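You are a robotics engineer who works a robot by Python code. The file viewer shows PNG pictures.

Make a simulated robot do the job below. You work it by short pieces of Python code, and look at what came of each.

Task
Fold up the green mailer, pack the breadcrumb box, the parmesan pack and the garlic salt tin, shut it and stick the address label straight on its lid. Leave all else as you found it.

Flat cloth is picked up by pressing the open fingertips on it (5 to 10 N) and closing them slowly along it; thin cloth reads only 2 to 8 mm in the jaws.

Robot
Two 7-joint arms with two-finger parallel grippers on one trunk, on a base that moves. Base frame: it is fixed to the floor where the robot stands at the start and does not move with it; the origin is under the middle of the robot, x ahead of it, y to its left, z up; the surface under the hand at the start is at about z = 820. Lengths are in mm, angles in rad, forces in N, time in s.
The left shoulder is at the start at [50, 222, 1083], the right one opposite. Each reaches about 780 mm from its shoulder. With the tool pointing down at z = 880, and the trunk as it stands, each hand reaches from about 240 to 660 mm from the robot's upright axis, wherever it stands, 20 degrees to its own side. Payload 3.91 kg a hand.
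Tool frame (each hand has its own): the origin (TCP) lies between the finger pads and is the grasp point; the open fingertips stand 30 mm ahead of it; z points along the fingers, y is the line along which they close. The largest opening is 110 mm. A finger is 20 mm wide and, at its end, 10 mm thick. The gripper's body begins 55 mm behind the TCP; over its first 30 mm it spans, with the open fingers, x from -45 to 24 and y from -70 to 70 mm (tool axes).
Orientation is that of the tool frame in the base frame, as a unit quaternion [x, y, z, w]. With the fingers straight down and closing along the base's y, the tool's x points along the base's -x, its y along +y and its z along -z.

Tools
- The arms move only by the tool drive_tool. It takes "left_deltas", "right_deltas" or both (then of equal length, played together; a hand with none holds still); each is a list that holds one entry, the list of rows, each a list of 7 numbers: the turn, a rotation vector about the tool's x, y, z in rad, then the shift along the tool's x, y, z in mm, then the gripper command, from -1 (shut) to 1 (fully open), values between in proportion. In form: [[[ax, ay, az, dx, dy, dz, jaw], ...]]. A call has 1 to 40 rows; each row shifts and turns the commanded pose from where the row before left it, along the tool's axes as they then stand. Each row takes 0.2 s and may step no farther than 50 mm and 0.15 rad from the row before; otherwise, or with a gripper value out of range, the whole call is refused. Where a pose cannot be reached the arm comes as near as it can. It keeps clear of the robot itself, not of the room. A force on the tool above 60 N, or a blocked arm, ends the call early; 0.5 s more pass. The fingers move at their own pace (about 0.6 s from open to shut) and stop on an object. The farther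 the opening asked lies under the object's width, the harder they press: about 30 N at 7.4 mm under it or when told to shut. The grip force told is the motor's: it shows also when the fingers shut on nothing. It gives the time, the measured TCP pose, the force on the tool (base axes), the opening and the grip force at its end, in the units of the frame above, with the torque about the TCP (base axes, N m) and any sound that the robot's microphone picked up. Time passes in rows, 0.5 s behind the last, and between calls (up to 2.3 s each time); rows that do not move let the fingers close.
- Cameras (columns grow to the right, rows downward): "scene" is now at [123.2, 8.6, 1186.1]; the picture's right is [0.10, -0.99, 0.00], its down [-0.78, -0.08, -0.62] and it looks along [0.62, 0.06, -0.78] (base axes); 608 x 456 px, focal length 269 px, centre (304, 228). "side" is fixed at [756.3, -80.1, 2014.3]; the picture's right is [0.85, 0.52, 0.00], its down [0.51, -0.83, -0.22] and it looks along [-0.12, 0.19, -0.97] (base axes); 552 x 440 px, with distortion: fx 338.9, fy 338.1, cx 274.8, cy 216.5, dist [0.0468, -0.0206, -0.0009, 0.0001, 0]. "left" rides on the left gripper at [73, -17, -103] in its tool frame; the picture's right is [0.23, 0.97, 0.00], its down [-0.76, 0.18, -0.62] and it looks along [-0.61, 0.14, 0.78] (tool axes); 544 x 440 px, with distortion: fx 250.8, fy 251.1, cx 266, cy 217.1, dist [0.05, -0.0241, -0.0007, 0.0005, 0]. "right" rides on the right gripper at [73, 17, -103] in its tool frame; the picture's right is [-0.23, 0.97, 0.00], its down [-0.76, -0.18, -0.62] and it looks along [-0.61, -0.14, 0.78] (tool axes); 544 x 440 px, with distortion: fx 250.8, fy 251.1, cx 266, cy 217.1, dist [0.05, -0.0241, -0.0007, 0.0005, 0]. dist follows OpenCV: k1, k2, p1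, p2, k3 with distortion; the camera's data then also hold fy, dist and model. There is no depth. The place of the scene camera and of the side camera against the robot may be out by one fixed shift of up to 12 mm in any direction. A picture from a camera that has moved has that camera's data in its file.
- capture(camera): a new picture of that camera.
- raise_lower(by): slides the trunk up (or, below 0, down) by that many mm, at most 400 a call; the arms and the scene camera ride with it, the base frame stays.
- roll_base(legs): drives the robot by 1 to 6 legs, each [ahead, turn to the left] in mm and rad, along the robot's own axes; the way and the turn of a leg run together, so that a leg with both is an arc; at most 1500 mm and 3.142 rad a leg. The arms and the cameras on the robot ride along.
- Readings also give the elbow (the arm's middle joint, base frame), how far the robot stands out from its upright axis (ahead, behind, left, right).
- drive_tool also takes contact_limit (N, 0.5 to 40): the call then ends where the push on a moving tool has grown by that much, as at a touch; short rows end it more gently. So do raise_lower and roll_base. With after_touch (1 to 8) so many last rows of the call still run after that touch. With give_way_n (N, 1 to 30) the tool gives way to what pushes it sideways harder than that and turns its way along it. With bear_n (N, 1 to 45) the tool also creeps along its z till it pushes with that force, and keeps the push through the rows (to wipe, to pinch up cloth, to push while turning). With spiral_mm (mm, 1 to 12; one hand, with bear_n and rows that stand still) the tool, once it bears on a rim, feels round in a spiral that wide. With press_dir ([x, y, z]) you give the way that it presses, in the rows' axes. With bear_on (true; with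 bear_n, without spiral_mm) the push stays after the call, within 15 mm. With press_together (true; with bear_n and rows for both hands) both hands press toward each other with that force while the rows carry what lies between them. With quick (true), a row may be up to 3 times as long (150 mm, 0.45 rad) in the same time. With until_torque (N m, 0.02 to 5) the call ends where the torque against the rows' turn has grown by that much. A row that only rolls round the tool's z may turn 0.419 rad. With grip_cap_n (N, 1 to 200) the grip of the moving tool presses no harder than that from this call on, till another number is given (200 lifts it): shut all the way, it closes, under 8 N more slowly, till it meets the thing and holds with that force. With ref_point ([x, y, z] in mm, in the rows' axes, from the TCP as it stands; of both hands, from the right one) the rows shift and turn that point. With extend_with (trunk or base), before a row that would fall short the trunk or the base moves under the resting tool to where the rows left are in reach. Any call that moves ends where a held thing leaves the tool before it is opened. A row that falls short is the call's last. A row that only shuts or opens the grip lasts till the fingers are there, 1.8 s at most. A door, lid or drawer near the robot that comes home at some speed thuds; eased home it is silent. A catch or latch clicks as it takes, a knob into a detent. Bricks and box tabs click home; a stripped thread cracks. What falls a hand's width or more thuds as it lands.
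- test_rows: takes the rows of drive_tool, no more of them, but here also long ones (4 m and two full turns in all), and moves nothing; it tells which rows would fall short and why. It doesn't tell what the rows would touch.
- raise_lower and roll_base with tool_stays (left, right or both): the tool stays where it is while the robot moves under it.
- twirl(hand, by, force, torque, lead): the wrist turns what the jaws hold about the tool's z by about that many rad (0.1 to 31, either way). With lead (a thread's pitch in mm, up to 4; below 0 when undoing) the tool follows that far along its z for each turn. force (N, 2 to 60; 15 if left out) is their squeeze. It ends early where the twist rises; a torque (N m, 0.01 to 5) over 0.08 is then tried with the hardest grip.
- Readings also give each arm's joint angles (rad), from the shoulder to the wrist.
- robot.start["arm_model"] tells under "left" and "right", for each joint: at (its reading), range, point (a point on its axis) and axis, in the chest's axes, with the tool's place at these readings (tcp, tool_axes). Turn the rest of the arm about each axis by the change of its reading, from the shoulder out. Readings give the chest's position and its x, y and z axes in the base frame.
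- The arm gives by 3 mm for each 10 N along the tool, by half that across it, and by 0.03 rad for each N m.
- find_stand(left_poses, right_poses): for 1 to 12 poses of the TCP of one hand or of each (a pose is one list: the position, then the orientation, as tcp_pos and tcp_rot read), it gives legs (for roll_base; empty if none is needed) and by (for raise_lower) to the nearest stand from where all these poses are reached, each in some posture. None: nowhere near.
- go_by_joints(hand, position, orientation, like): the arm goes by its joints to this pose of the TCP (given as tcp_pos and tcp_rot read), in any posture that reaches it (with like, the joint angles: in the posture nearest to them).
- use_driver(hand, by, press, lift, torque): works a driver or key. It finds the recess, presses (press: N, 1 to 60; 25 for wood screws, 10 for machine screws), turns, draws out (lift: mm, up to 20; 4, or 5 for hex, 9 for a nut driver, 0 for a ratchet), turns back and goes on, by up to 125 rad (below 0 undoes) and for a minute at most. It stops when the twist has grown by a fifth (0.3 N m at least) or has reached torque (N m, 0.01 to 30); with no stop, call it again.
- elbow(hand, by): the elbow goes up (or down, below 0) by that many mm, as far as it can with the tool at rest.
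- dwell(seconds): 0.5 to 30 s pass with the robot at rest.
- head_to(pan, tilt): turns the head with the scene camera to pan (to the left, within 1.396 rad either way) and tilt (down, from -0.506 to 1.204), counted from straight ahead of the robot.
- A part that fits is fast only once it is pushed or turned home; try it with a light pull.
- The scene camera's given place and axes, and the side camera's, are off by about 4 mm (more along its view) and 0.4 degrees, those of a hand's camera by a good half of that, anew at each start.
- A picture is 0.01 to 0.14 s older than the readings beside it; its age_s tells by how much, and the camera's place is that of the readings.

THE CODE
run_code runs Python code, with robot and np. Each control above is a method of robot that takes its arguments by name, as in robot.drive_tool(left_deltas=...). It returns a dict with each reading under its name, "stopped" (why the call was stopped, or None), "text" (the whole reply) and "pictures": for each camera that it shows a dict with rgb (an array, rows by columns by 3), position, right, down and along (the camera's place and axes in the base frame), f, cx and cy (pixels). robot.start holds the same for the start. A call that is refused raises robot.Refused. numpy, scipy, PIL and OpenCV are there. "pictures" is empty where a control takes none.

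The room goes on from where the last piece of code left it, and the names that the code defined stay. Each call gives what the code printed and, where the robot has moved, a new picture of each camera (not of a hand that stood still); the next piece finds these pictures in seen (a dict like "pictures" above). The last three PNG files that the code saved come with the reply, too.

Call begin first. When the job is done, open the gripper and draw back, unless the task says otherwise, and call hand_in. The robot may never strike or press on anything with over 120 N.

Request:
begin()

```text
The code runs in /workdir/runs/start0.
t: 0.0
left_tcp_pos: [346.3, 208.3, 1095.2]
left_tcp_rot: [-0.001, 1.0, -0.001, -0.001]
left_wrist_force: [-0.4, 0.2, -0.5]
left_wrist_torque: [0.02, 0.01, -0.03]
left_opening: 110.1
left_finger_force: 0.0
left_joint angles: [1.901, 0.894, -1.241, 1.965, -1.117, 2.011, -1.93]
left_elbow: [240.6, 445.0, 1152.9]
right_tcp_pos: [431.3, -64.4, 1134.1]
right_tcp_rot: [0.0, 1.0, 0.0, 0.0]
right_wrist_force: [-1.2, -0.3, 0.5]
right_wrist_torque: [-0.01, 0.01, -0.01]
right_opening: 110.3
right_finger_force: 0.1
right_joint angles: [1.955, 0.316, -1.297, 1.379, -1.257, 2.011, -1.957]
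right_elbow: [314.4, -296.0, 1198.0]
trunk travel left (down, up): [-325.0, 157.0]
robot x, y, heading: [-0.8, 0.7, 0.001]
stands out: [476.0, 293.0, 510.0, 365.0]
chest position: [0.4, 1.0, 1082.1]
chest axes: [[1.0, 0.0, 0.0], [0.0, 1.0, 0.0], [0.0, 0.0, 1.0]]
head pan, tilt: [0.103, 0.901]
at 0 s; pictures: scene, right, left, side
```

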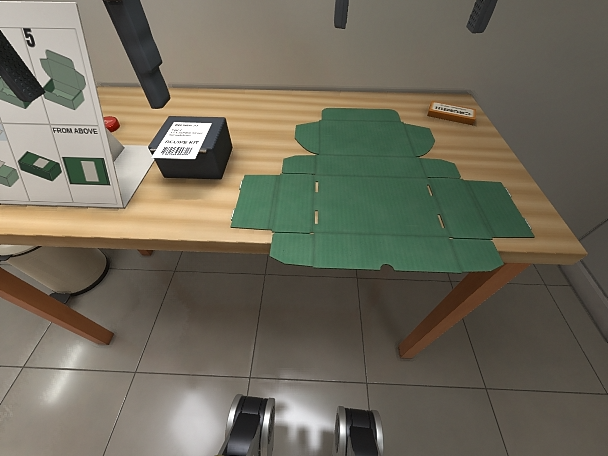

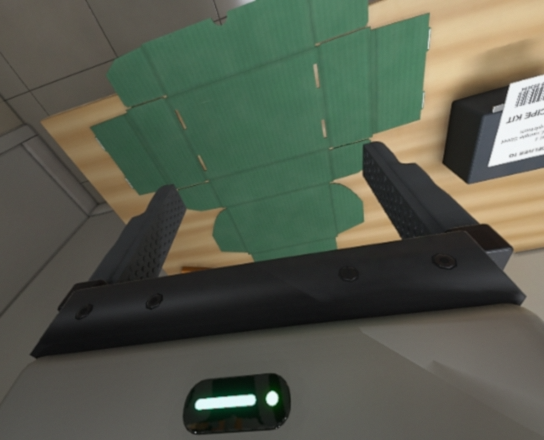

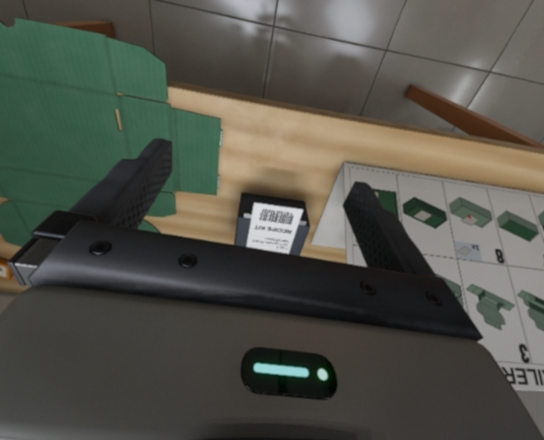

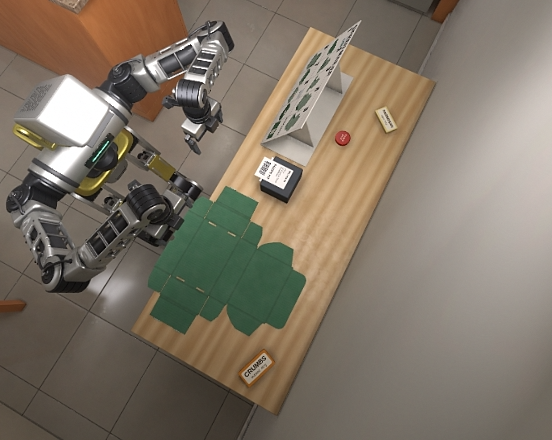

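```python
from PIL import Image
import cv2, json
print(robot.start.keys())
print(robot.start['arm_model'])
for k,v in robot.start['pictures'].items():
    print(k,{a:b for a,b in v.items() if a!='rgb'})
def save(p,name,box=None,scale=2):
    im=Image.fromarray(np.asarray(p['rgb']).astype(np.uint8))
    if box: im=im.crop(box)
    im=im.resize((int(im.width*scale),int(im.height*scale)),Image.LANCZOS)
    im.save(name)
P0=robot.start['pictures']
save(P0['side'],'side0.png',(120,0,460,440),3)
r=robot.head_to(pan=0.8,tilt=0.55)
print(r['text'])
r=robot.capture(camera='scene')
print(r.keys())
save(r['pictures']['scene'],'s1.png',None,2)
```

```text
dict_keys(['stopped', 'text', 't', 'left_tcp_pos', 'left_tcp_rot', 'left_wrist_force', 'left_wrist_torque', 'left_opening', 'left_finger_force', 'left_joint angles', 'left_elbow', 'right_tcp_pos', 'right_tcp_rot', 'right_wrist_force', 'right_wrist_torque', 'right_opening', 'right_finger_force', 'right_joint angles', 'right_elbow', 'trunk travel left (down, up)', 'robot x, y, heading', 'stands out', 'chest position', 'chest axes', 'head pan, tilt', 'pictures', 'arm_model'])
{'left': {'at': [1.90101, 0.89378, -1.24093, 1.96489, -1.11631, 2.00992, -1.93051], 'range': [[-1.15192, 2.96706], [-0.40143, 2.56563], [-2.56563, 2.56563], [0.03491, 2.51327], [-2.86234, 2.86234], [-2.00713, 2.00713], [-3.00197, 3.00197]], 'point': [[50.0, 157.8, 0.0], [50.0, 222.2, 0.0], [102.9, 291.8, 18.1], [238.2, 442.4, 71.3], [283.2, 374.2, 118.5], [345.8, 208.4, 201.9], [345.8, 208.4, 146.9]], 'axis': [[0.0, -1.0, 0.0], [-0.3242, 0.0, 0.946], [-0.5926, -0.7795, -0.2031], [0.5455, -0.2029, -0.8132], [-0.3197, 0.8466, -0.4256], [0.9356, 0.3531, -0.0003], [0.0001, 0.0006, 1.0]], 'slides': [False, False, False, False, False, False, False], 'tcp': [345.7, 208.3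, 11.9], 'tool_axes': [[-1.0, -0.0012, 0.0001], [-0.0012, 1.0, -0.0006], [-0.0001, -0.0006, -1.0]]}, 'right': {'at': [1.95547, 0.31625, -1.29608, 1.37829, -1.25576, 2.00992, -1.95704], 'range': [[-1.15192, 2.96706], [-0.40143, 2.56563], [-2.56563, 2.56563], [0.03491, 2.51327], [-2.86234, 2.86234], [-2.00713, 2.00713], [-3.00197, 3.00197]], 'point': [[50.0, -157.8, 0.0], [50.0, -222.2, 0.0], [128.6, -250.0, 31.8], [315.7, -296.5, 113.4], [363.7, -228.9, 158.2], [430.5, -64.7, 241.5], [430.5, -64.7, 186.5]], 'axis': [[0.0, -1.0, 0.0], [0.3752, 0.0, -0.9269], [0.8809, -0.3111, 0.3566], [-0.4394, -0.2578, 0.8605], [0.341, 0.8384, 0.4253], [-0.9263, 0.3768, -0.0001], [0.0002, 0.0001, -1.0]], 'slides': [False, False, False, False, False, False, False], 'tcp': [430.5, -64.7, 51.5], 'tool_axes': [[-1.0, 0.0001, -0.0002], [0.0001, 1.0, 0.0001], [0.0002, 0.0001, -1.0]]}}
scene {'position': array([ 123.2,    8.6, 1186.1]), 'right': array([ 0.1031, -0.9947,  0.    ]), 'down': array([-0.7797, -0.0808, -0.6209]), 'along': array([ 0.6176,  0.064 , -0.7839]), 'f': 269.0, 'cx': 304.0, 'cy': 228.0, 'age_s': 0.035}
right {'position': array([ 357. ,  -46.8, 1238.9]), 'right': array([2.269e-01, 9.739e-01, 2.000e-04]), 'down': array([ 0.7617, -0.1776,  0.6231]), 'along': array([ 0.6069, -0.1412, -0.7821]), 'f': 250.8, 'cx': 266.0, 'cy': 217.1, 'fy': 251.1, 'dist': array([ 0.05  , -0.0241, -0.0007,  0.0005,  0.    ]), 'model': 'radial', 'age_s': 0.045}
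left {'position': array([ 272.7,  190.6, 1198.2]), 'right': array([-2.279e-01,  9.737e-01, -4.000e-04]), 'down': array([0.762 , 0.1786, 0.6225]), 'along': array([ 0.6062,  0.1416, -0.7826]), 'f': 250.8, 'cx': 266.0, 'cy': 217.1, 'fy': 251.1, 'dist': array([ 0.05  , -0.0241, -0.0007,  0.0005,  0.    ]), 'model': 'radial', 'age_s': 0.024}
side {'position': array([ 756.3,  -80.1, 2014.3]), 'right': array([0.855 , 0.5187, 0.    ]), 'down': array([ 0.5054, -0.8332, -0.2243]), 'along': array([-0.1164,  0.1918, -0.9745]), 'f': 338.9, 'cx': 274.8, 'cy': 216.5, 'fy': 338.1, 'dist': array([ 0.0468, -0.0206, -0.0009,  0.0001,  0.    ]), 'model': 'radial', 'age_s': 0.061}
t: 1.5
left_tcp_pos: [346.3, 208.3, 1095.2]
left_tcp_rot: [-0.001, 1.0, -0.001, -0.001]
left_wrist_force: [-0.7, 1.7, 0.0]
left_wrist_torque: [0.01, -0.02, -0.01]
left_opening: 110.1
left_finger_force: 0.0
left_joint angles: [1.901, 0.894, -1.241, 1.965, -1.117, 2.011, -1.93]
left_elbow: [240.6, 445.0, 1152.9]
right_tcp_pos: [431.3, -64.4, 1134.1]
right_tcp_rot: [0.0, 1.0, 0.0, 0.0]
right_wrist_force: [1.0, 0.5, 0.3]
right_wrist_torque: [0.02, 0.01, -0.02]
right_opening: 110.3
right_finger_force: 0.0
right_joint angles: [1.955, 0.316, -1.297, 1.379, -1.257, 2.011, -1.957]
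right_elbow: [314.4, -296.0, 1198.0]
trunk travel left (down, up): [-325.0, 157.0]
robot x, y, heading: [-0.8, 0.7, 0.001]
stands out: [476.0, 293.0, 510.0, 365.0]
chest position: [0.4, 1.0, 1082.1]
chest axes: [[1.0, 0.0, 0.0], [0.0, 1.0, 0.0], [0.0, 0.0, 1.0]]
head pan, tilt: [0.798, 0.55]
dict_keys(['stopped', 'text', 'taken', 'pictures'])
at 1 s; pictures: scene, side, side0.png, s1.png
```

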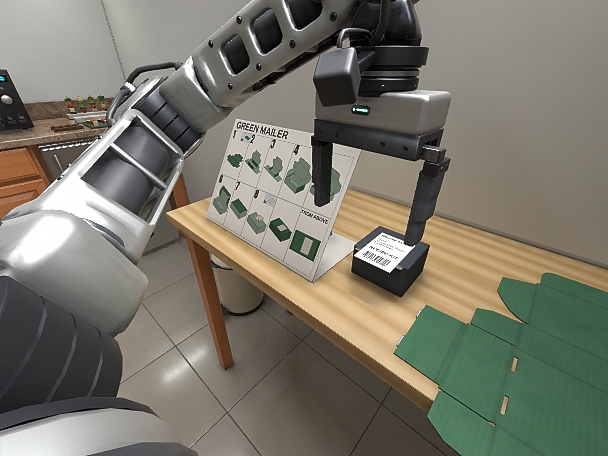

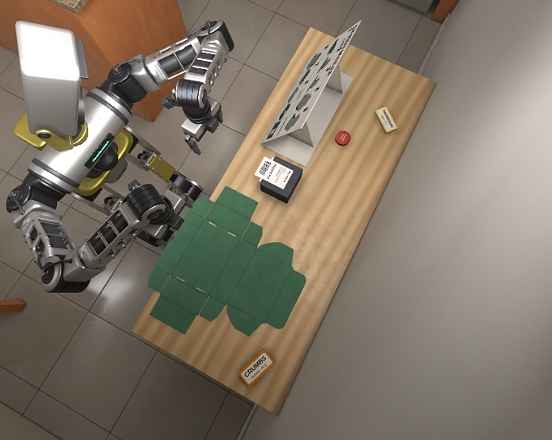

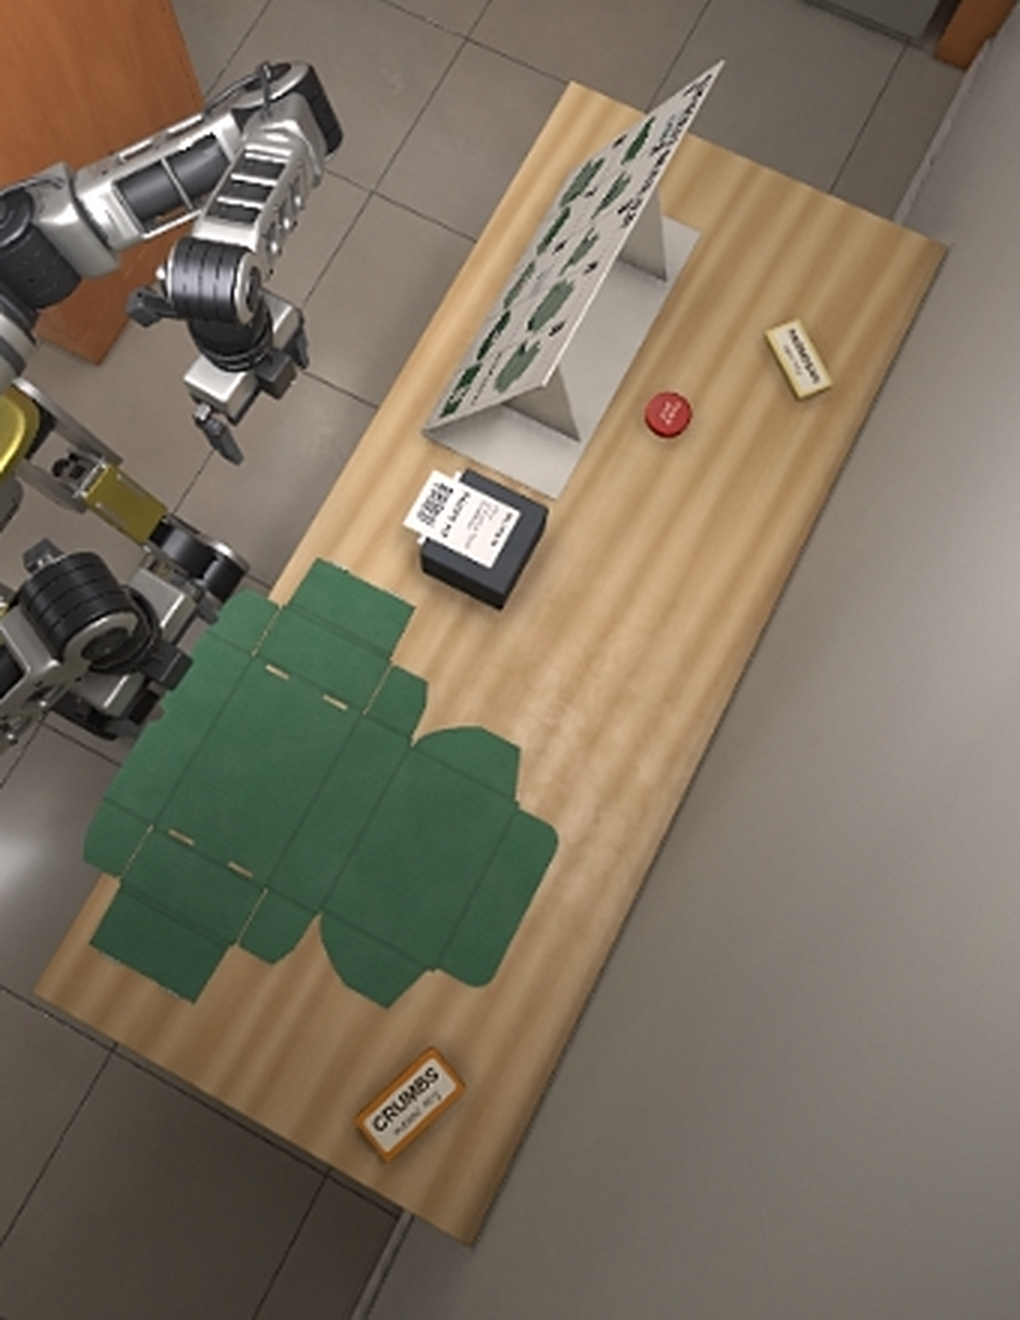

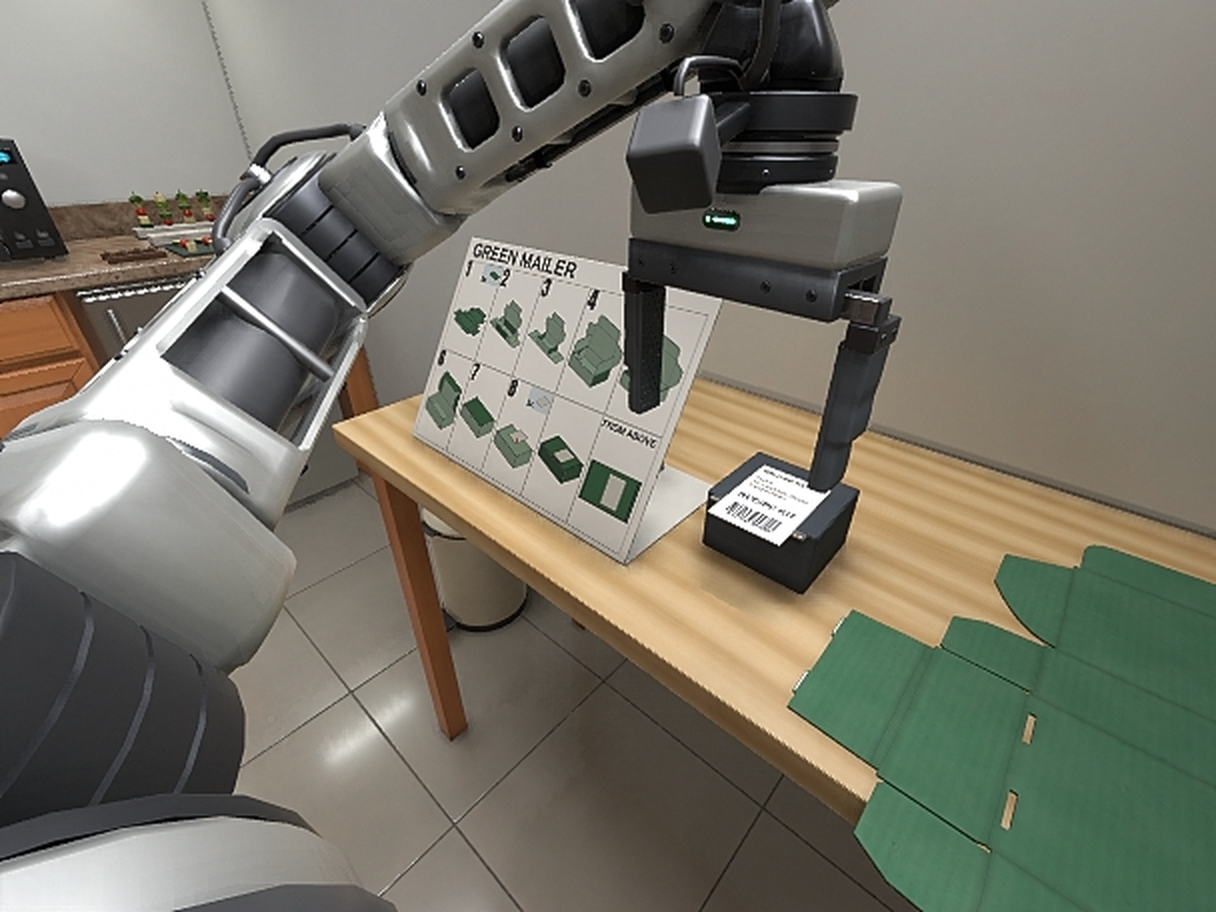

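```python
from scipy.spatial.transform import Rotation as Rot, Slerp
np.set_printoptions(precision=1,suppress=True,linewidth=160)
def ray(p,u,v):
    if 'dist' in p:
        K=np.array([[p['f'],0,p['cx']],[0,p.get('fy',p['f']),p['cy']],[0,0,1.]])
        x,y=cv2.undistortPoints(np.array([[[u,v]]],float),K,np.array(p['dist'],float))[0,0]
    else:
        x,y=(u-p['cx'])/p['f'],(v-p['cy'])/p['f']
    d=np.array(p['along'])+x*np.array(p['right'])+y*np.array(p['down'])
    return np.array(p['position'],float),d/np.linalg.norm(d)
def onz(p,u,v,z=820):
    o,d=ray(p,u,v); return o+d*(z-o[2])/d[2]
def proj(p,X):
    X=np.atleast_2d(np.array(X,float))-np.array(p['position'])
    c=np.stack([X@p['right'],X@p['down'],X@p['along']],1)
    K=np.array([[p['f'],0,p['cx']],[0,p.get('fy',p['f']),p['cy']],[0,0,1.]])
    uv,_=cv2.projectPoints(c,np.zeros(3),np.zeros(3),K,np.array(p.get('dist',np.zeros(5)),float))
    return uv[:,0,:]
def tri(*obs):
    A=np.zeros((3,3));b=np.zeros(3);L=[]
    for p,u,v in obs:
        o,d=ray(p,u,v);M=np.eye(3)-np.outer(d,d);A+=M;b+=M@o;L.append((o,M))
    X=np.linalg.solve(A,b)
    return X,[round(float(np.linalg.norm(M@(X-o))),1) for o,M in L]
def ortho(p,name,x0,x1,y0,y1,z=820,s=2,grid=50):
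    # top view: up = +x, left = +y
    H=int((x1-x0)*s);W=int((y1-y0)*s)
    xs=x1-np.arange(H)/s; ys=y1-np.arange(W)/s
    XX,YY=np.meshgrid(xs,ys,indexing='ij')
    P=np.stack([XX.ravel(),YY.ravel(),np.full(XX.size,z)],1)-np.array(p['position'])
    c=np.stack([P@p['right'],P@p['down'],P@p['along']],1)
    x=c[:,0]/c[:,2];y=c[:,1]/c[:,2]
    k=p.get('dist',np.zeros(5));r2=x*x+y*y
    f=1+k[0]*r2+k[1]*r2*r2
    xd=x*f+2*k[2]*x*y+k[3]*(r2+2*x*x);yd=y*f+k[2]*(r2+2*y*y)+2*k[3]*x*y
    u=p['f']*xd+p['cx'];v=p.get('fy',p['f'])*yd+p['cy']
    bad=(c[:,2]<=0)|(r2>2.6);u[bad]=-10
    im=cv2.remap(np.asarray(p['rgb']).astype(np.uint8),u.reshape(H,W).astype(np.float32),v.reshape(H,W).astype(np.float32),cv2.INTER_CUBIC)
    im=np.ascontiguousarray(im)
    if grid:
        ov=im.copy()
        for gx in range(int(np.ceil(x0/grid))*grid,int(x1)+1,grid):
            r=int((x1-gx)*s);cv2.line(ov,(0,r),(W,r),(255,255,0),1);cv2.putText(im,str(gx),(2,r-2),0,0.45,(255,0,255),1)
        for gy in range(int(np.ceil(y0/grid))*grid,int(y1)+1,grid):
            cc=int((y1-gy)*s);cv2.line(ov,(cc,0),(cc,H),(255,255,0),1);cv2.putText(im,str(gy),(cc+2,12),0,0.45,(255,0,255),1)
        im=cv2.addWeighted(im,0.75,ov,0.25,0)
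    Image.fromarray(im).save(name)
    return im
ortho(P0['scene'],'o1.png',250,850,-450,350,s=1.6)
ortho(P0['side'],'o2.png',250,950,-450,1000,s=1.0)
ortho(P0['right'],'o3.png',250,850,-450,350,s=1.6)
S=P0['side'];C=P0['scene']
print(tri((C,586,254),(S,131.5,330)))
print(tri((C,477,92),(S,277,415)))
print(tri((C,124,208),(S,261,144)))
```

```text
(array([ 407.5, -424.2,  816.8]), [0.9, 0.9])
(array([ 950.6, -395.8,  825.3]), [5.6, 5.6])
(array([422.3, 369.8, 822.5]), [1.1, 1.1])
at 1 s; pictures: o1.png, o2.png, o3.png
```

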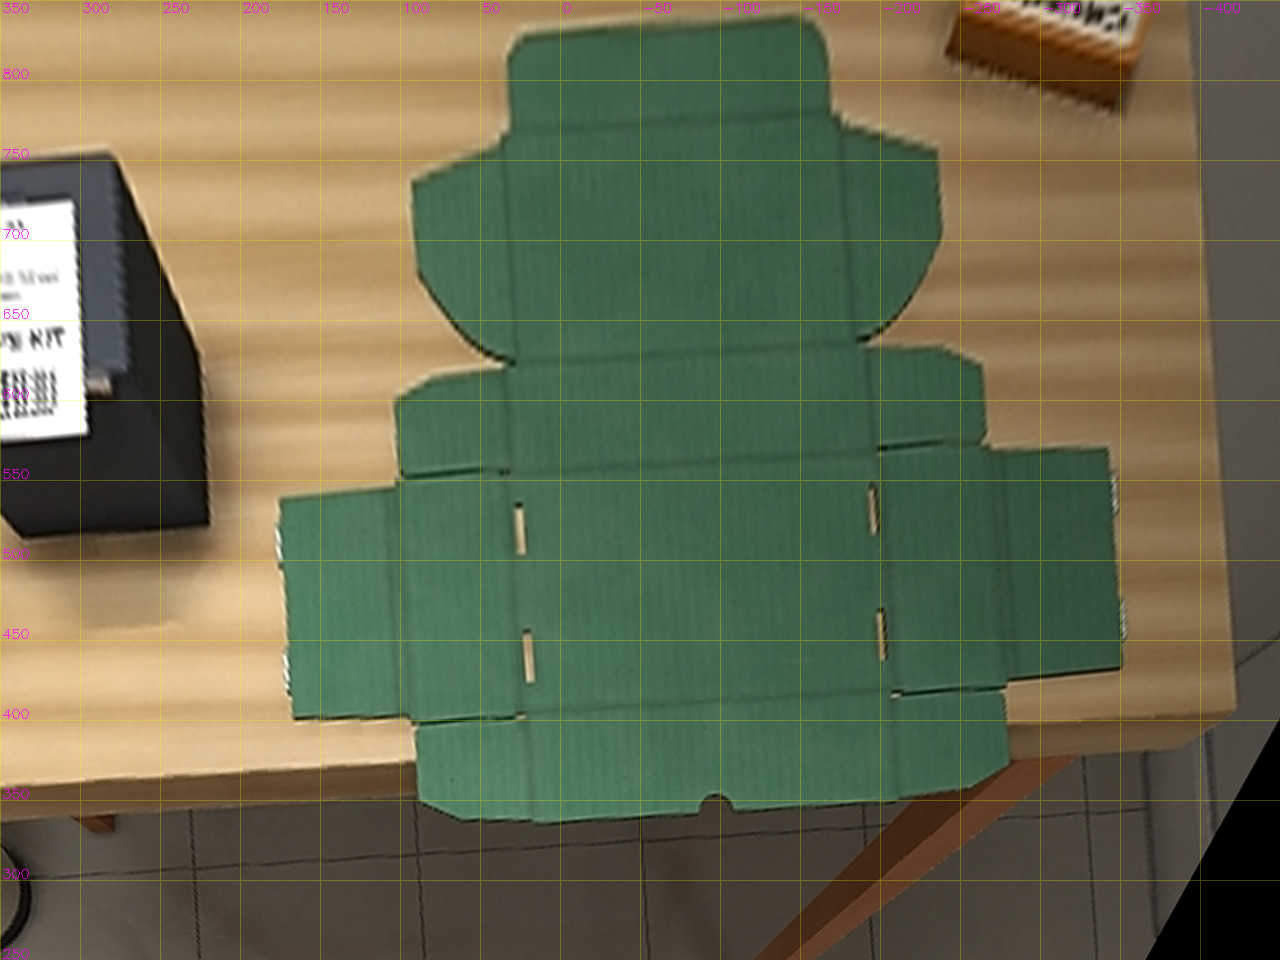

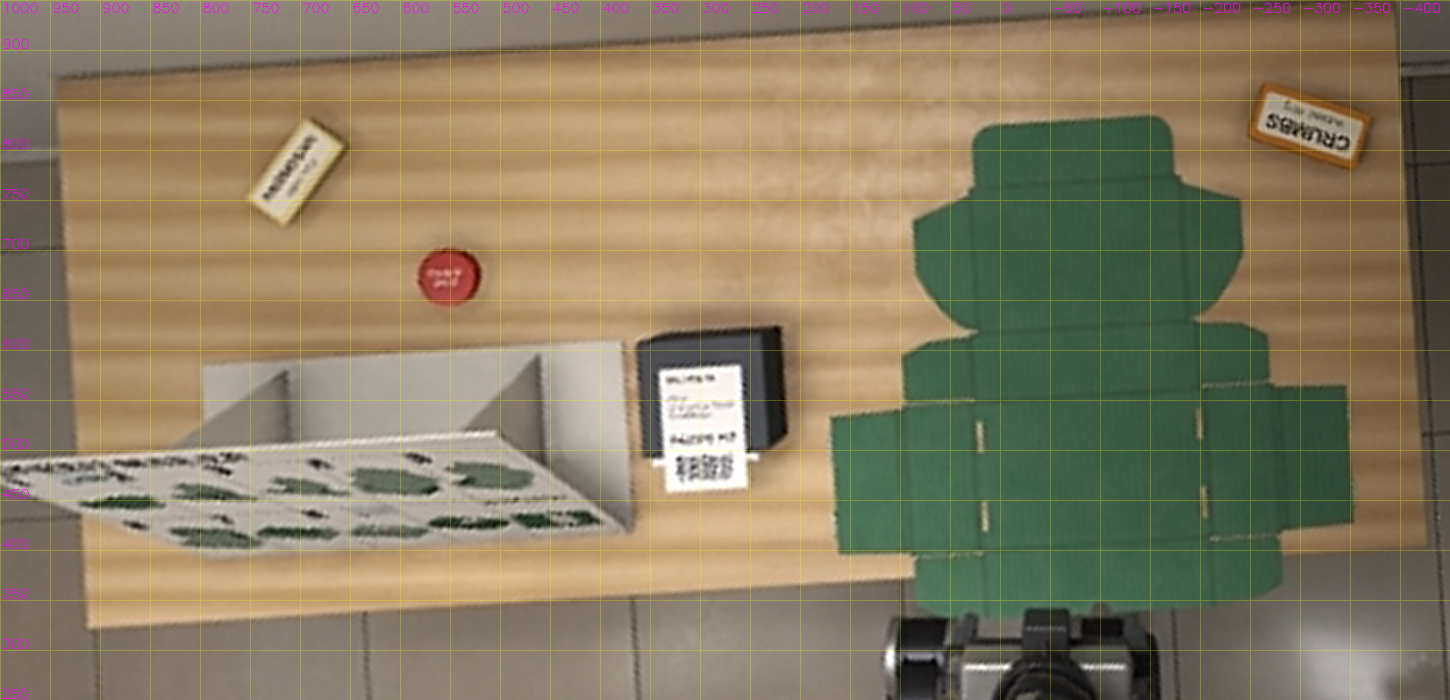

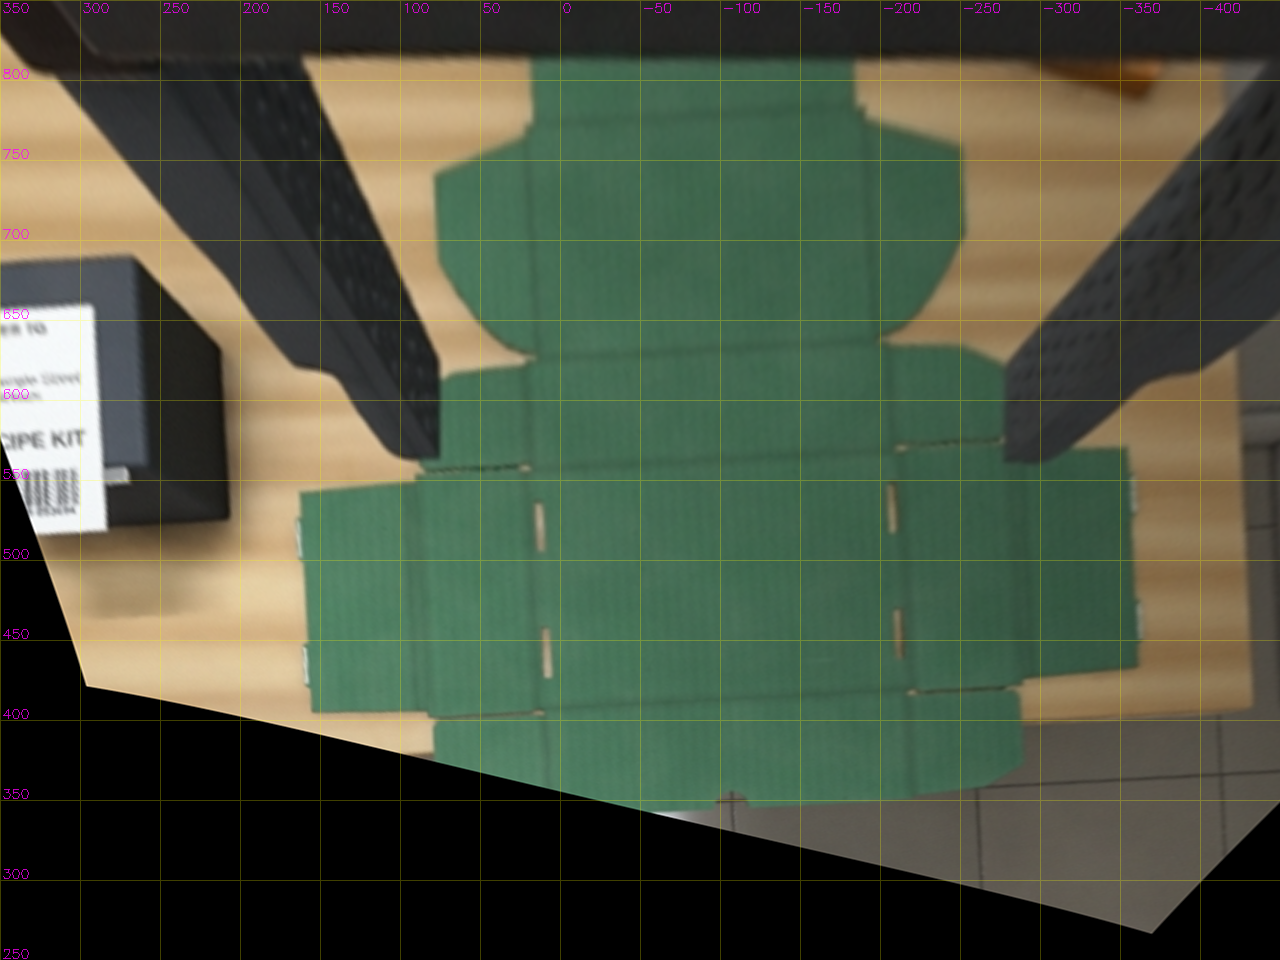

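```python
ST={}
def upd(r):
    for k,v in r.items():
        if k not in('pictures','text'): ST[k]=v
    return r
upd(robot.start)
JAW={'left':1.0,'right':1.0}
def pos(h): return np.array(ST[h+'_tcp_pos'],float)
def rot(h): return Rot.from_quat(ST[h+'_tcp_rot']).as_matrix()
def jw(mm): return float(np.clip(mm/55-1,-1,1))
def Rzy(z,y):
    z=np.array(z,float);z/=np.linalg.norm(z);y=np.array(y,float);y-=z*(y@z);y/=np.linalg.norm(y)
    return np.stack([np.cross(y,z),y,z],1)
RD=Rzy([0,0,-1],[0,1,0])
def Rw(ax,deg): 
    v={'x':[1,0,0],'y':[0,1,0],'z':[0,0,1]}[ax] if isinstance(ax,str) else np.array(ax)/np.linalg.norm(ax)
    return Rot.from_rotvec(np.radians(deg)*np.array(v,float)).as_matrix()
def interp(p0,R0,p1,R1,n):
    rv=Rot.from_matrix(R0.T@R1).as_rotvec()
    return [(p0+(p1-p0)*(i/n),R0@Rot.from_rotvec(rv*i/n).as_matrix()) for i in range(1,n+1)]
def nsteps(p0,R0,p1,R1,mm,rad):
    a=np.linalg.norm(Rot.from_matrix(R0.T@R1).as_rotvec())
    return max(1,int(np.ceil(max(np.linalg.norm(p1-p0)/mm,a/rad)-1e-6)))
def torows(p,R,seq):
    rows=[]
    for p1,R1,j in seq:
        rows.append([*map(float,Rot.from_matrix(R.T@R1).as_rotvec()),*map(float,R.T@(p1-p)),float(j)]);p,R=p1,R1
    return rows
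def plan(W,mm=30,rad=0.12):
    # W: {hand:[(pos,R,jaw_mm or None),...]} same number of waypoints for each hand
    cur={h:(pos(h),rot(h),JAW[h]) for h in W};seq={h:[] for h in W}
    N=len(next(iter(W.values())))
    for i in range(N):
        tg={}
        for h in W:
            w=list(W[h][i])+[None]*3
            tg[h]=(cur[h][0] if w[0] is None else np.array(w[0],float),cur[h][1] if w[1] is None else w[1],cur[h][2] if w[2] is None else jw(w[2]))
        n=max(nsteps(cur[h][0],cur[h][1],tg[h][0],tg[h][1],mm,rad) for h in W)
        for h in W:
            seq[h]+=[(a,b,tg[h][2]) for a,b in interp(cur[h][0],cur[h][1],tg[h][0],tg[h][1],n)]
            cur[h]=tg[h]
    return seq
def brief(r,hands=('left','right')):
    if r.get('stopped'): print('STOPPED:',r['stopped'])
    known=('t:','left_','right_','trunk travel','robot x','stands out','chest ','head pan')
    for l in r['text'].split('\n'):
        if l and not l.startswith(known): print('  >>',l)
    for h in hands:
        R=rot(h)
        print(' ',h[0].upper(),'t',ST['t'],'p',pos(h),'z',np.round(R[:,2],2).tolist(),'y',np.round(R[:,1],2).tolist(),'F',np.array(ST[h+'_wrist_force']),'open',ST[h+'_opening'],'g',ST[h+'_finger_force'])
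def run(seq,quiet=False,**kw):
    n=len(next(iter(seq.values())));i=0
    while i<n:
        args={h+'_deltas':[torows(pos(h),rot(h),seq[h][i:i+40])] for h in seq}
        r=upd(robot.drive_tool(**args,**kw))
        for h in seq: JAW[h]=seq[h][min(i+40,n)-1][2]
        i+=40
        if r['stopped']: break
    if not quiet: brief(r,tuple(seq))
    for h in seq:
        e=np.linalg.norm(pos(h)-seq[h][-1][0]);a=np.linalg.norm(Rot.from_matrix(rot(h).T@seq[h][-1][1]).as_rotvec())
        if e>3 or a>0.03: print('   off target',h,pos(h)-seq[h][-1][0],'deg',round(np.degrees(a),1))
    return r
def go(h,*wps,mm=30,rad=0.12,**kw): return run(plan({h:list(wps)},mm,rad),**kw)
def go2(L,R_,mm=30,rad=0.12,**kw): return run(plan({'left':L,'right':R_},mm,rad),**kw)
def test(h,*wps,mm=45,rad=0.14):
    seq=plan({h:list(wps)},mm,rad)
    if len(seq[h])>40: seq=plan({h:list(wps)},1000,3)
    r=robot.test_rows(**{h+'_deltas':[torows(pos(h),rot(h),seq[h])]})
    print('test',h,len(seq[h]),':',r['text']);return r
def cap(c): return robot.capture(camera=c)['pictures'][c]
Rc=Rzy([0.75,0.35,-0.55],[-0.4,1,0])
test('left',([300,330,1090],RD),([290,520,1020],Rc))
```

```text
test left 11 : every row is in reach
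at 1 s; pictures: scene, side
```

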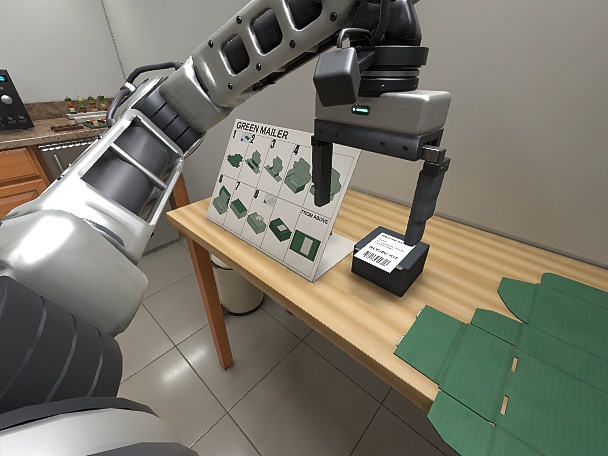

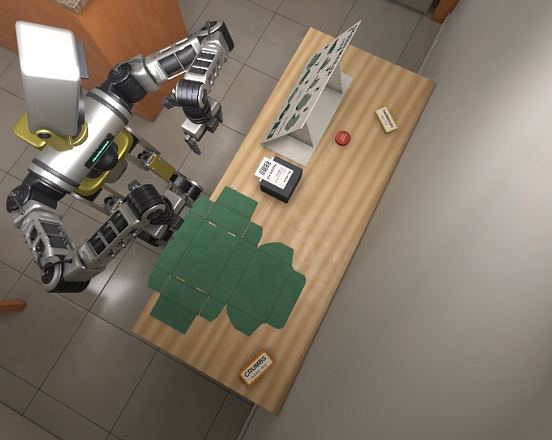

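```python
print(onz(S,155,120,0),onz(S,85,12,900),onz(S,120,70,900))
Rc=Rzy([0.85,0.2,-0.45],[-0.2,1,0])
r=go('left',([300,330,1090],RD),([340,560,1080],Rc))
save(r['pictures']['left'],'a.png',None,2.5)
```

```text
[-479.1  462.9    0. ] [-412.7  449.3  900. ] [-152.   317.6  900. ]
  >> left joints allow a turn about the tool's z of: [0.0, -6.109]
  L t 4.9 p [ 339.4  561.2 1079.7] z [0.87, 0.2, -0.45] y [-0.22, 0.97, 0.02] F [-0.7 -0.3  0.6] open 110.1 g 0.1
Traceback (most recent call last):
  File "code4", line 5, in <module>
    save(r['pictures']['left'],'a.png',None,2.5)
         ~~~~~~~~~~~~~^^^^^^^^
KeyError: 'left'
at 5 s; pictures: scene, left, side
```

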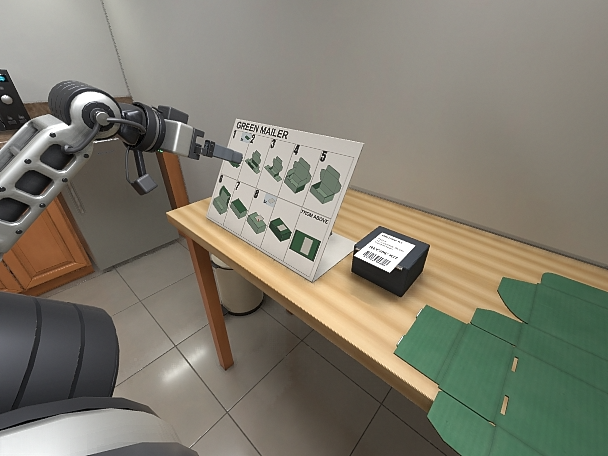

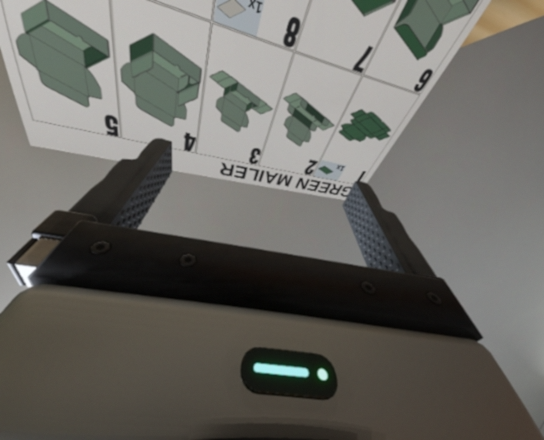

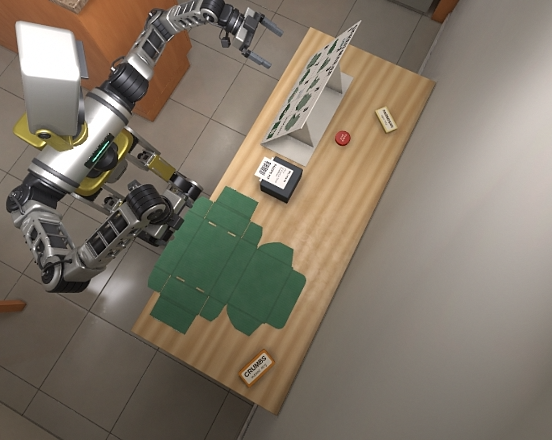

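```python
print(ST['left_joint angles'])
pa=cap('left')
def planeview(p,name,O,U,V,w,h,s=3):
    O,U,V=map(lambda a:np.array(a,float),(O,U,V))
    H=int(h*s);W=int(w*s)
    a,b=np.meshgrid(np.arange(W)/s,np.arange(H)/s)
    P=O+a.reshape(-1,1)*U+b.reshape(-1,1)*V-np.array(p['position'])
    c=np.stack([P@p['right'],P@p['down'],P@p['along']],1)
    x=c[:,0]/c[:,2];y=c[:,1]/c[:,2]
    k=p.get('dist',np.zeros(5));r2=x*x+y*y
    f=1+k[0]*r2+k[1]*r2*r2
    xd=x*f+2*k[2]*x*y+k[3]*(r2+2*x*x);yd=y*f+k[2]*(r2+2*y*y)+2*k[3]*x*y
    u=p['f']*xd+p['cx'];v=p.get('fy',p['f'])*yd+p['cy']
    bad=(c[:,2]<=0)|(r2>2.6);u[bad]=-10
    im=cv2.remap(np.asarray(p['rgb']).astype(np.uint8),u.reshape(H,W).astype(np.float32),v.reshape(H,W).astype(np.float32),cv2.INTER_CUBIC)
    if name: Image.fromarray(im).save(name)
    return im
sc=cap('scene')
TR=tri((sc,364,143),(S,308,129));TL=tri((sc,236,119),(S,361,20));BR=tri((sc,313,282),(S,261,144))
print(TR,TL,BR)
TR,TL,BR=TR[0],TL[0],BR[0]
U=(TR-TL)/np.linalg.norm(TR-TL);V=(BR-TR)/np.linalg.norm(BR-TR)
planeview(pa,'a.png',TL-10*U-10*V,U,V,450,310,3)
Rc=Rzy([0.8,0.25,-0.55],[-0.3,1,0])
r=go('left',([365,600,1015],Rc))
pb=cap('left')
planeview(pb,'b.png',TL-10*U-10*V,U,V,450,310,3)
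```

```text
[2.288, 2.114, -1.641, 2.061, -1.81, 1.138, -3.014]
(array([ 589.4,  387. , 1079.3]), [0.8, 0.8]) (array([ 545.5,  798.9, 1082. ]), [0.0, 0.0]) (array([423.3, 367.5, 821.7]), [1.5, 1.5])
  >> left joints allow a turn about the tool's z of: [0.0, -6.109]
  L t 6.0 p [ 365.3  599.9 1014.3] z [0.8, 0.25, -0.55] y [-0.29, 0.96, 0.0] F [-0.3 -0.1 -1. ] open 110.1 g 0.1
at 6 s; pictures: scene, left, side, a.png, b.png
```

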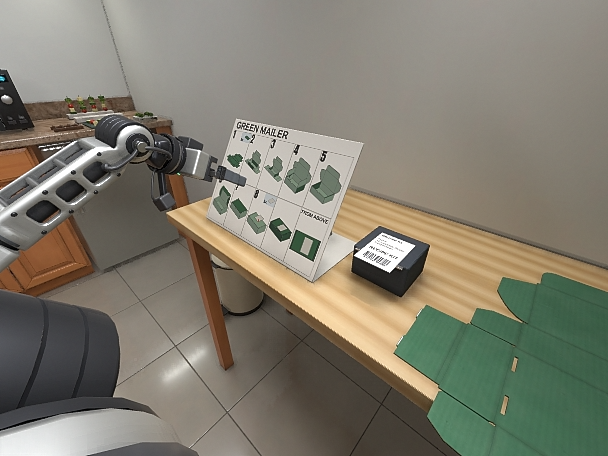

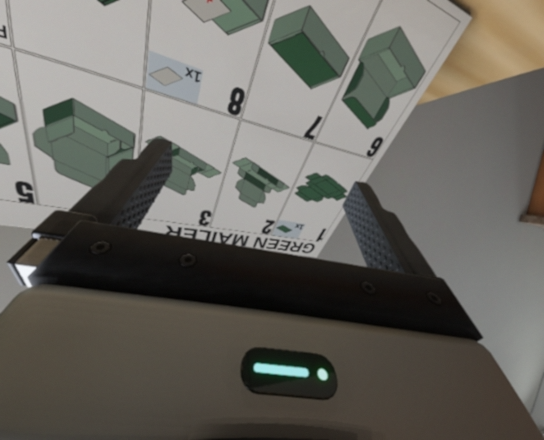

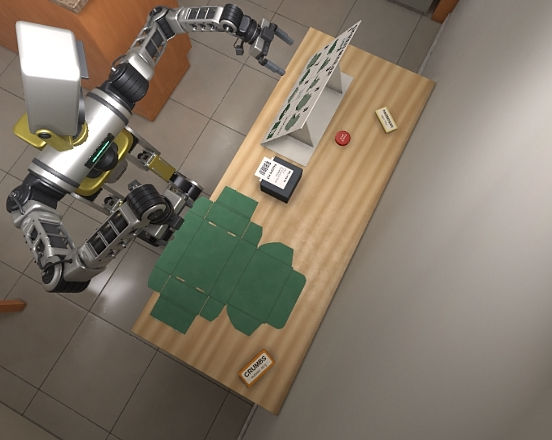

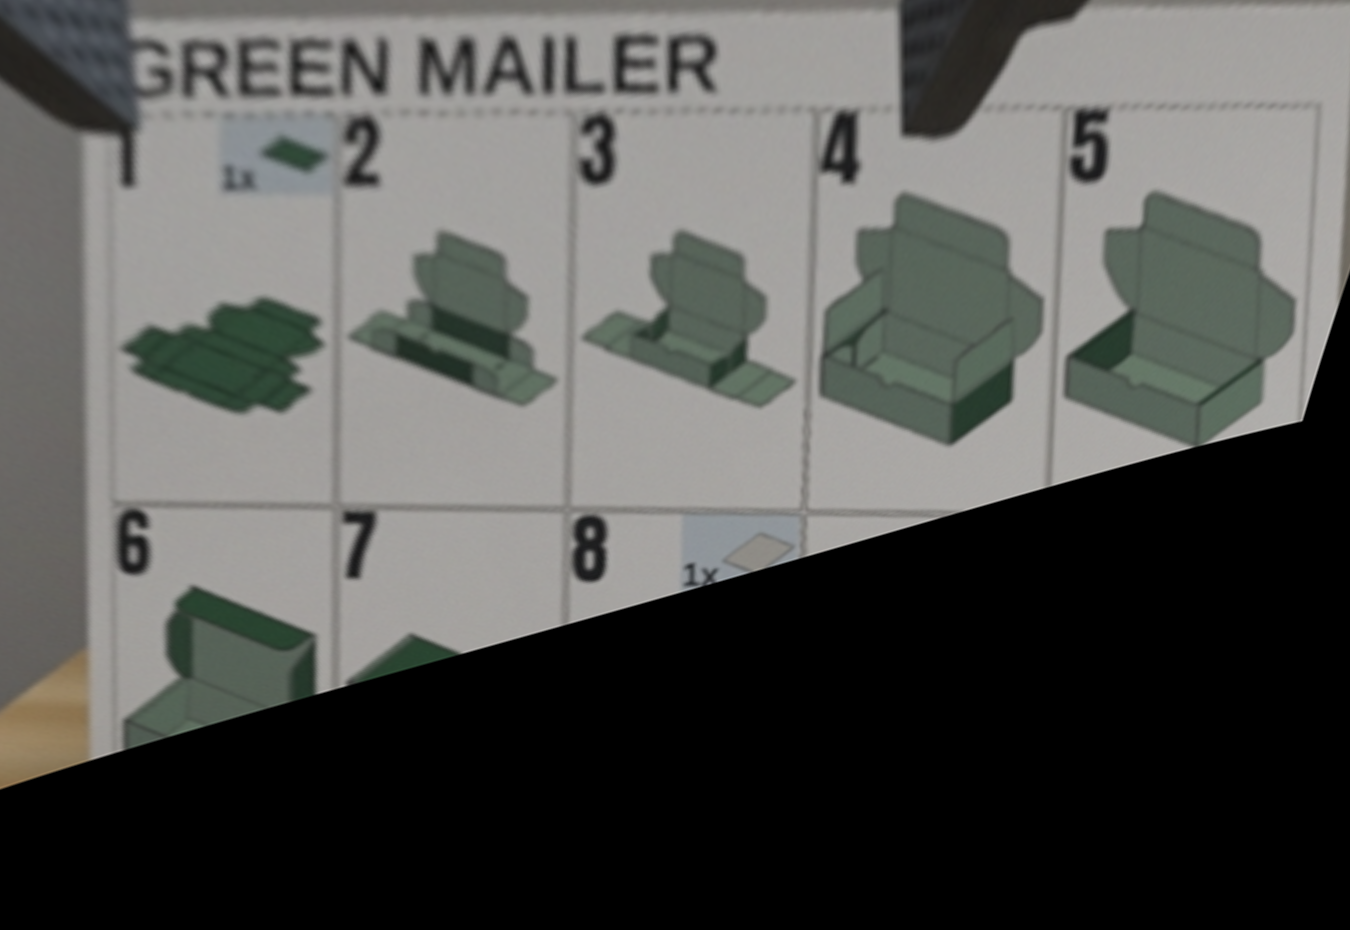

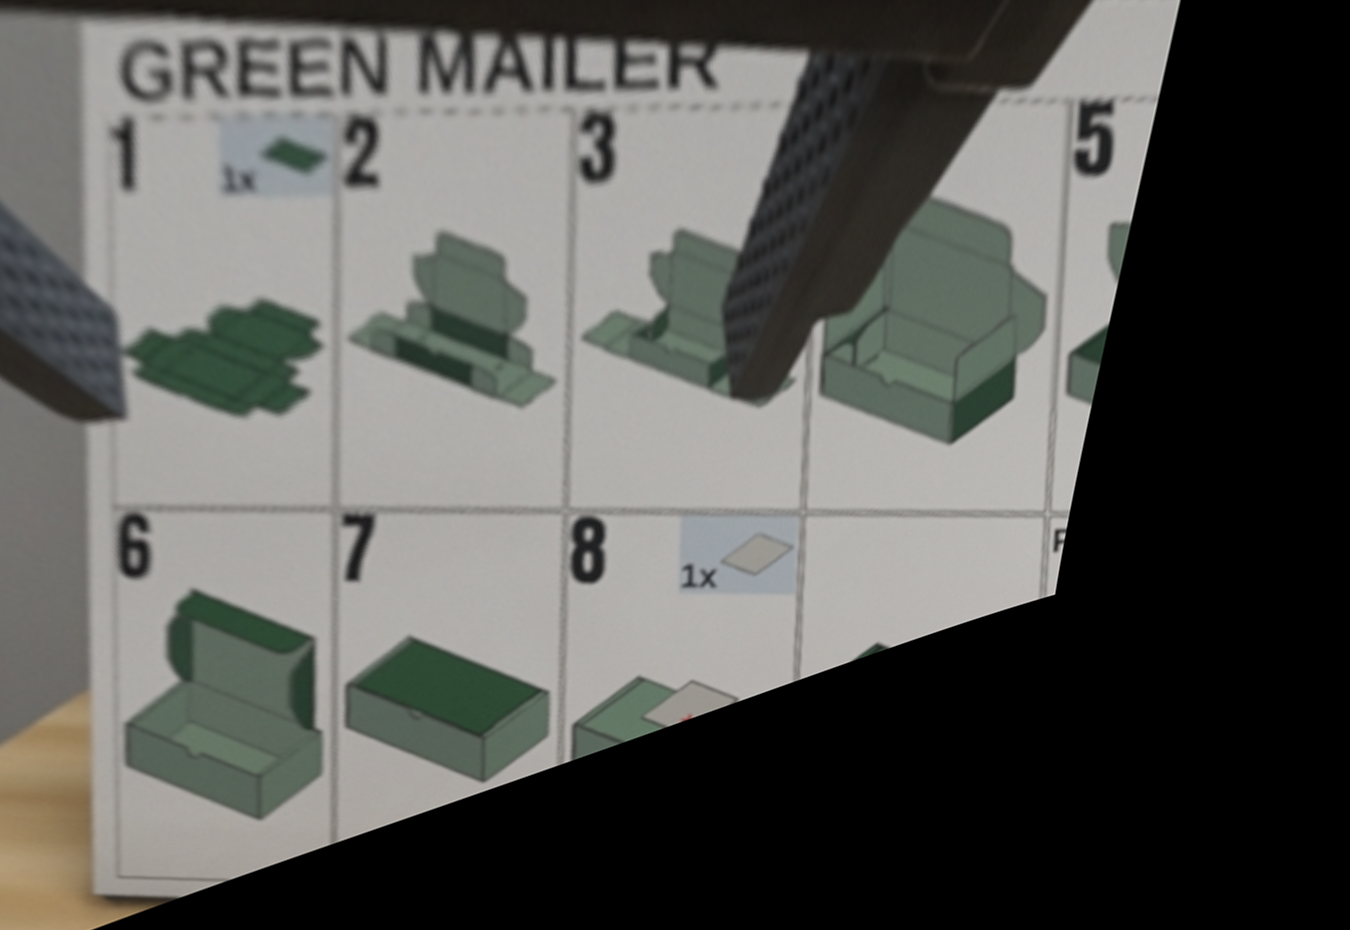

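```python
Rc=Rzy([0.55,0.1,-0.83],[-0.15,1,0])
r=go('left',([380,500,985],Rc))
pb=cap('left')
planeview(pb,'b.png',TL-10*U-10*V,U,V,450,310,3)
Rc=Rzy([0.35,0.0,-0.93],[0,1,0])
r=go('left',([380,300,1020],Rc),([440,280,985],Rc))
pc=cap('left');save(pc,'c.png',None,2)
```

```text
>> left joints allow a turn about the tool's z of: [0.175, -5.76]
  L t 7.3 p [380.8 497.1 984.7] z [0.55, 0.1, -0.83] y [-0.16, 0.99, 0.02] F [-0.5  0.1  0.2] open 110.1 g 0.1
   off target left [ 0.8 -2.9 -0.3] deg 0.4
  >> left joints allow a turn about the tool's z of: [0.698, -5.236]
  L t 9.7 p [436.4 282.4 986.6] z [0.35, 0.0, -0.94] y [0.0, 1.0, 0.0] F [ 0.4 -0.5 -0.5] open 110.1 g 0.0
   off target left [-3.6  2.4  1.6] deg 0.0
at 10 s; pictures: scene, left, side, b.png, c.png
```

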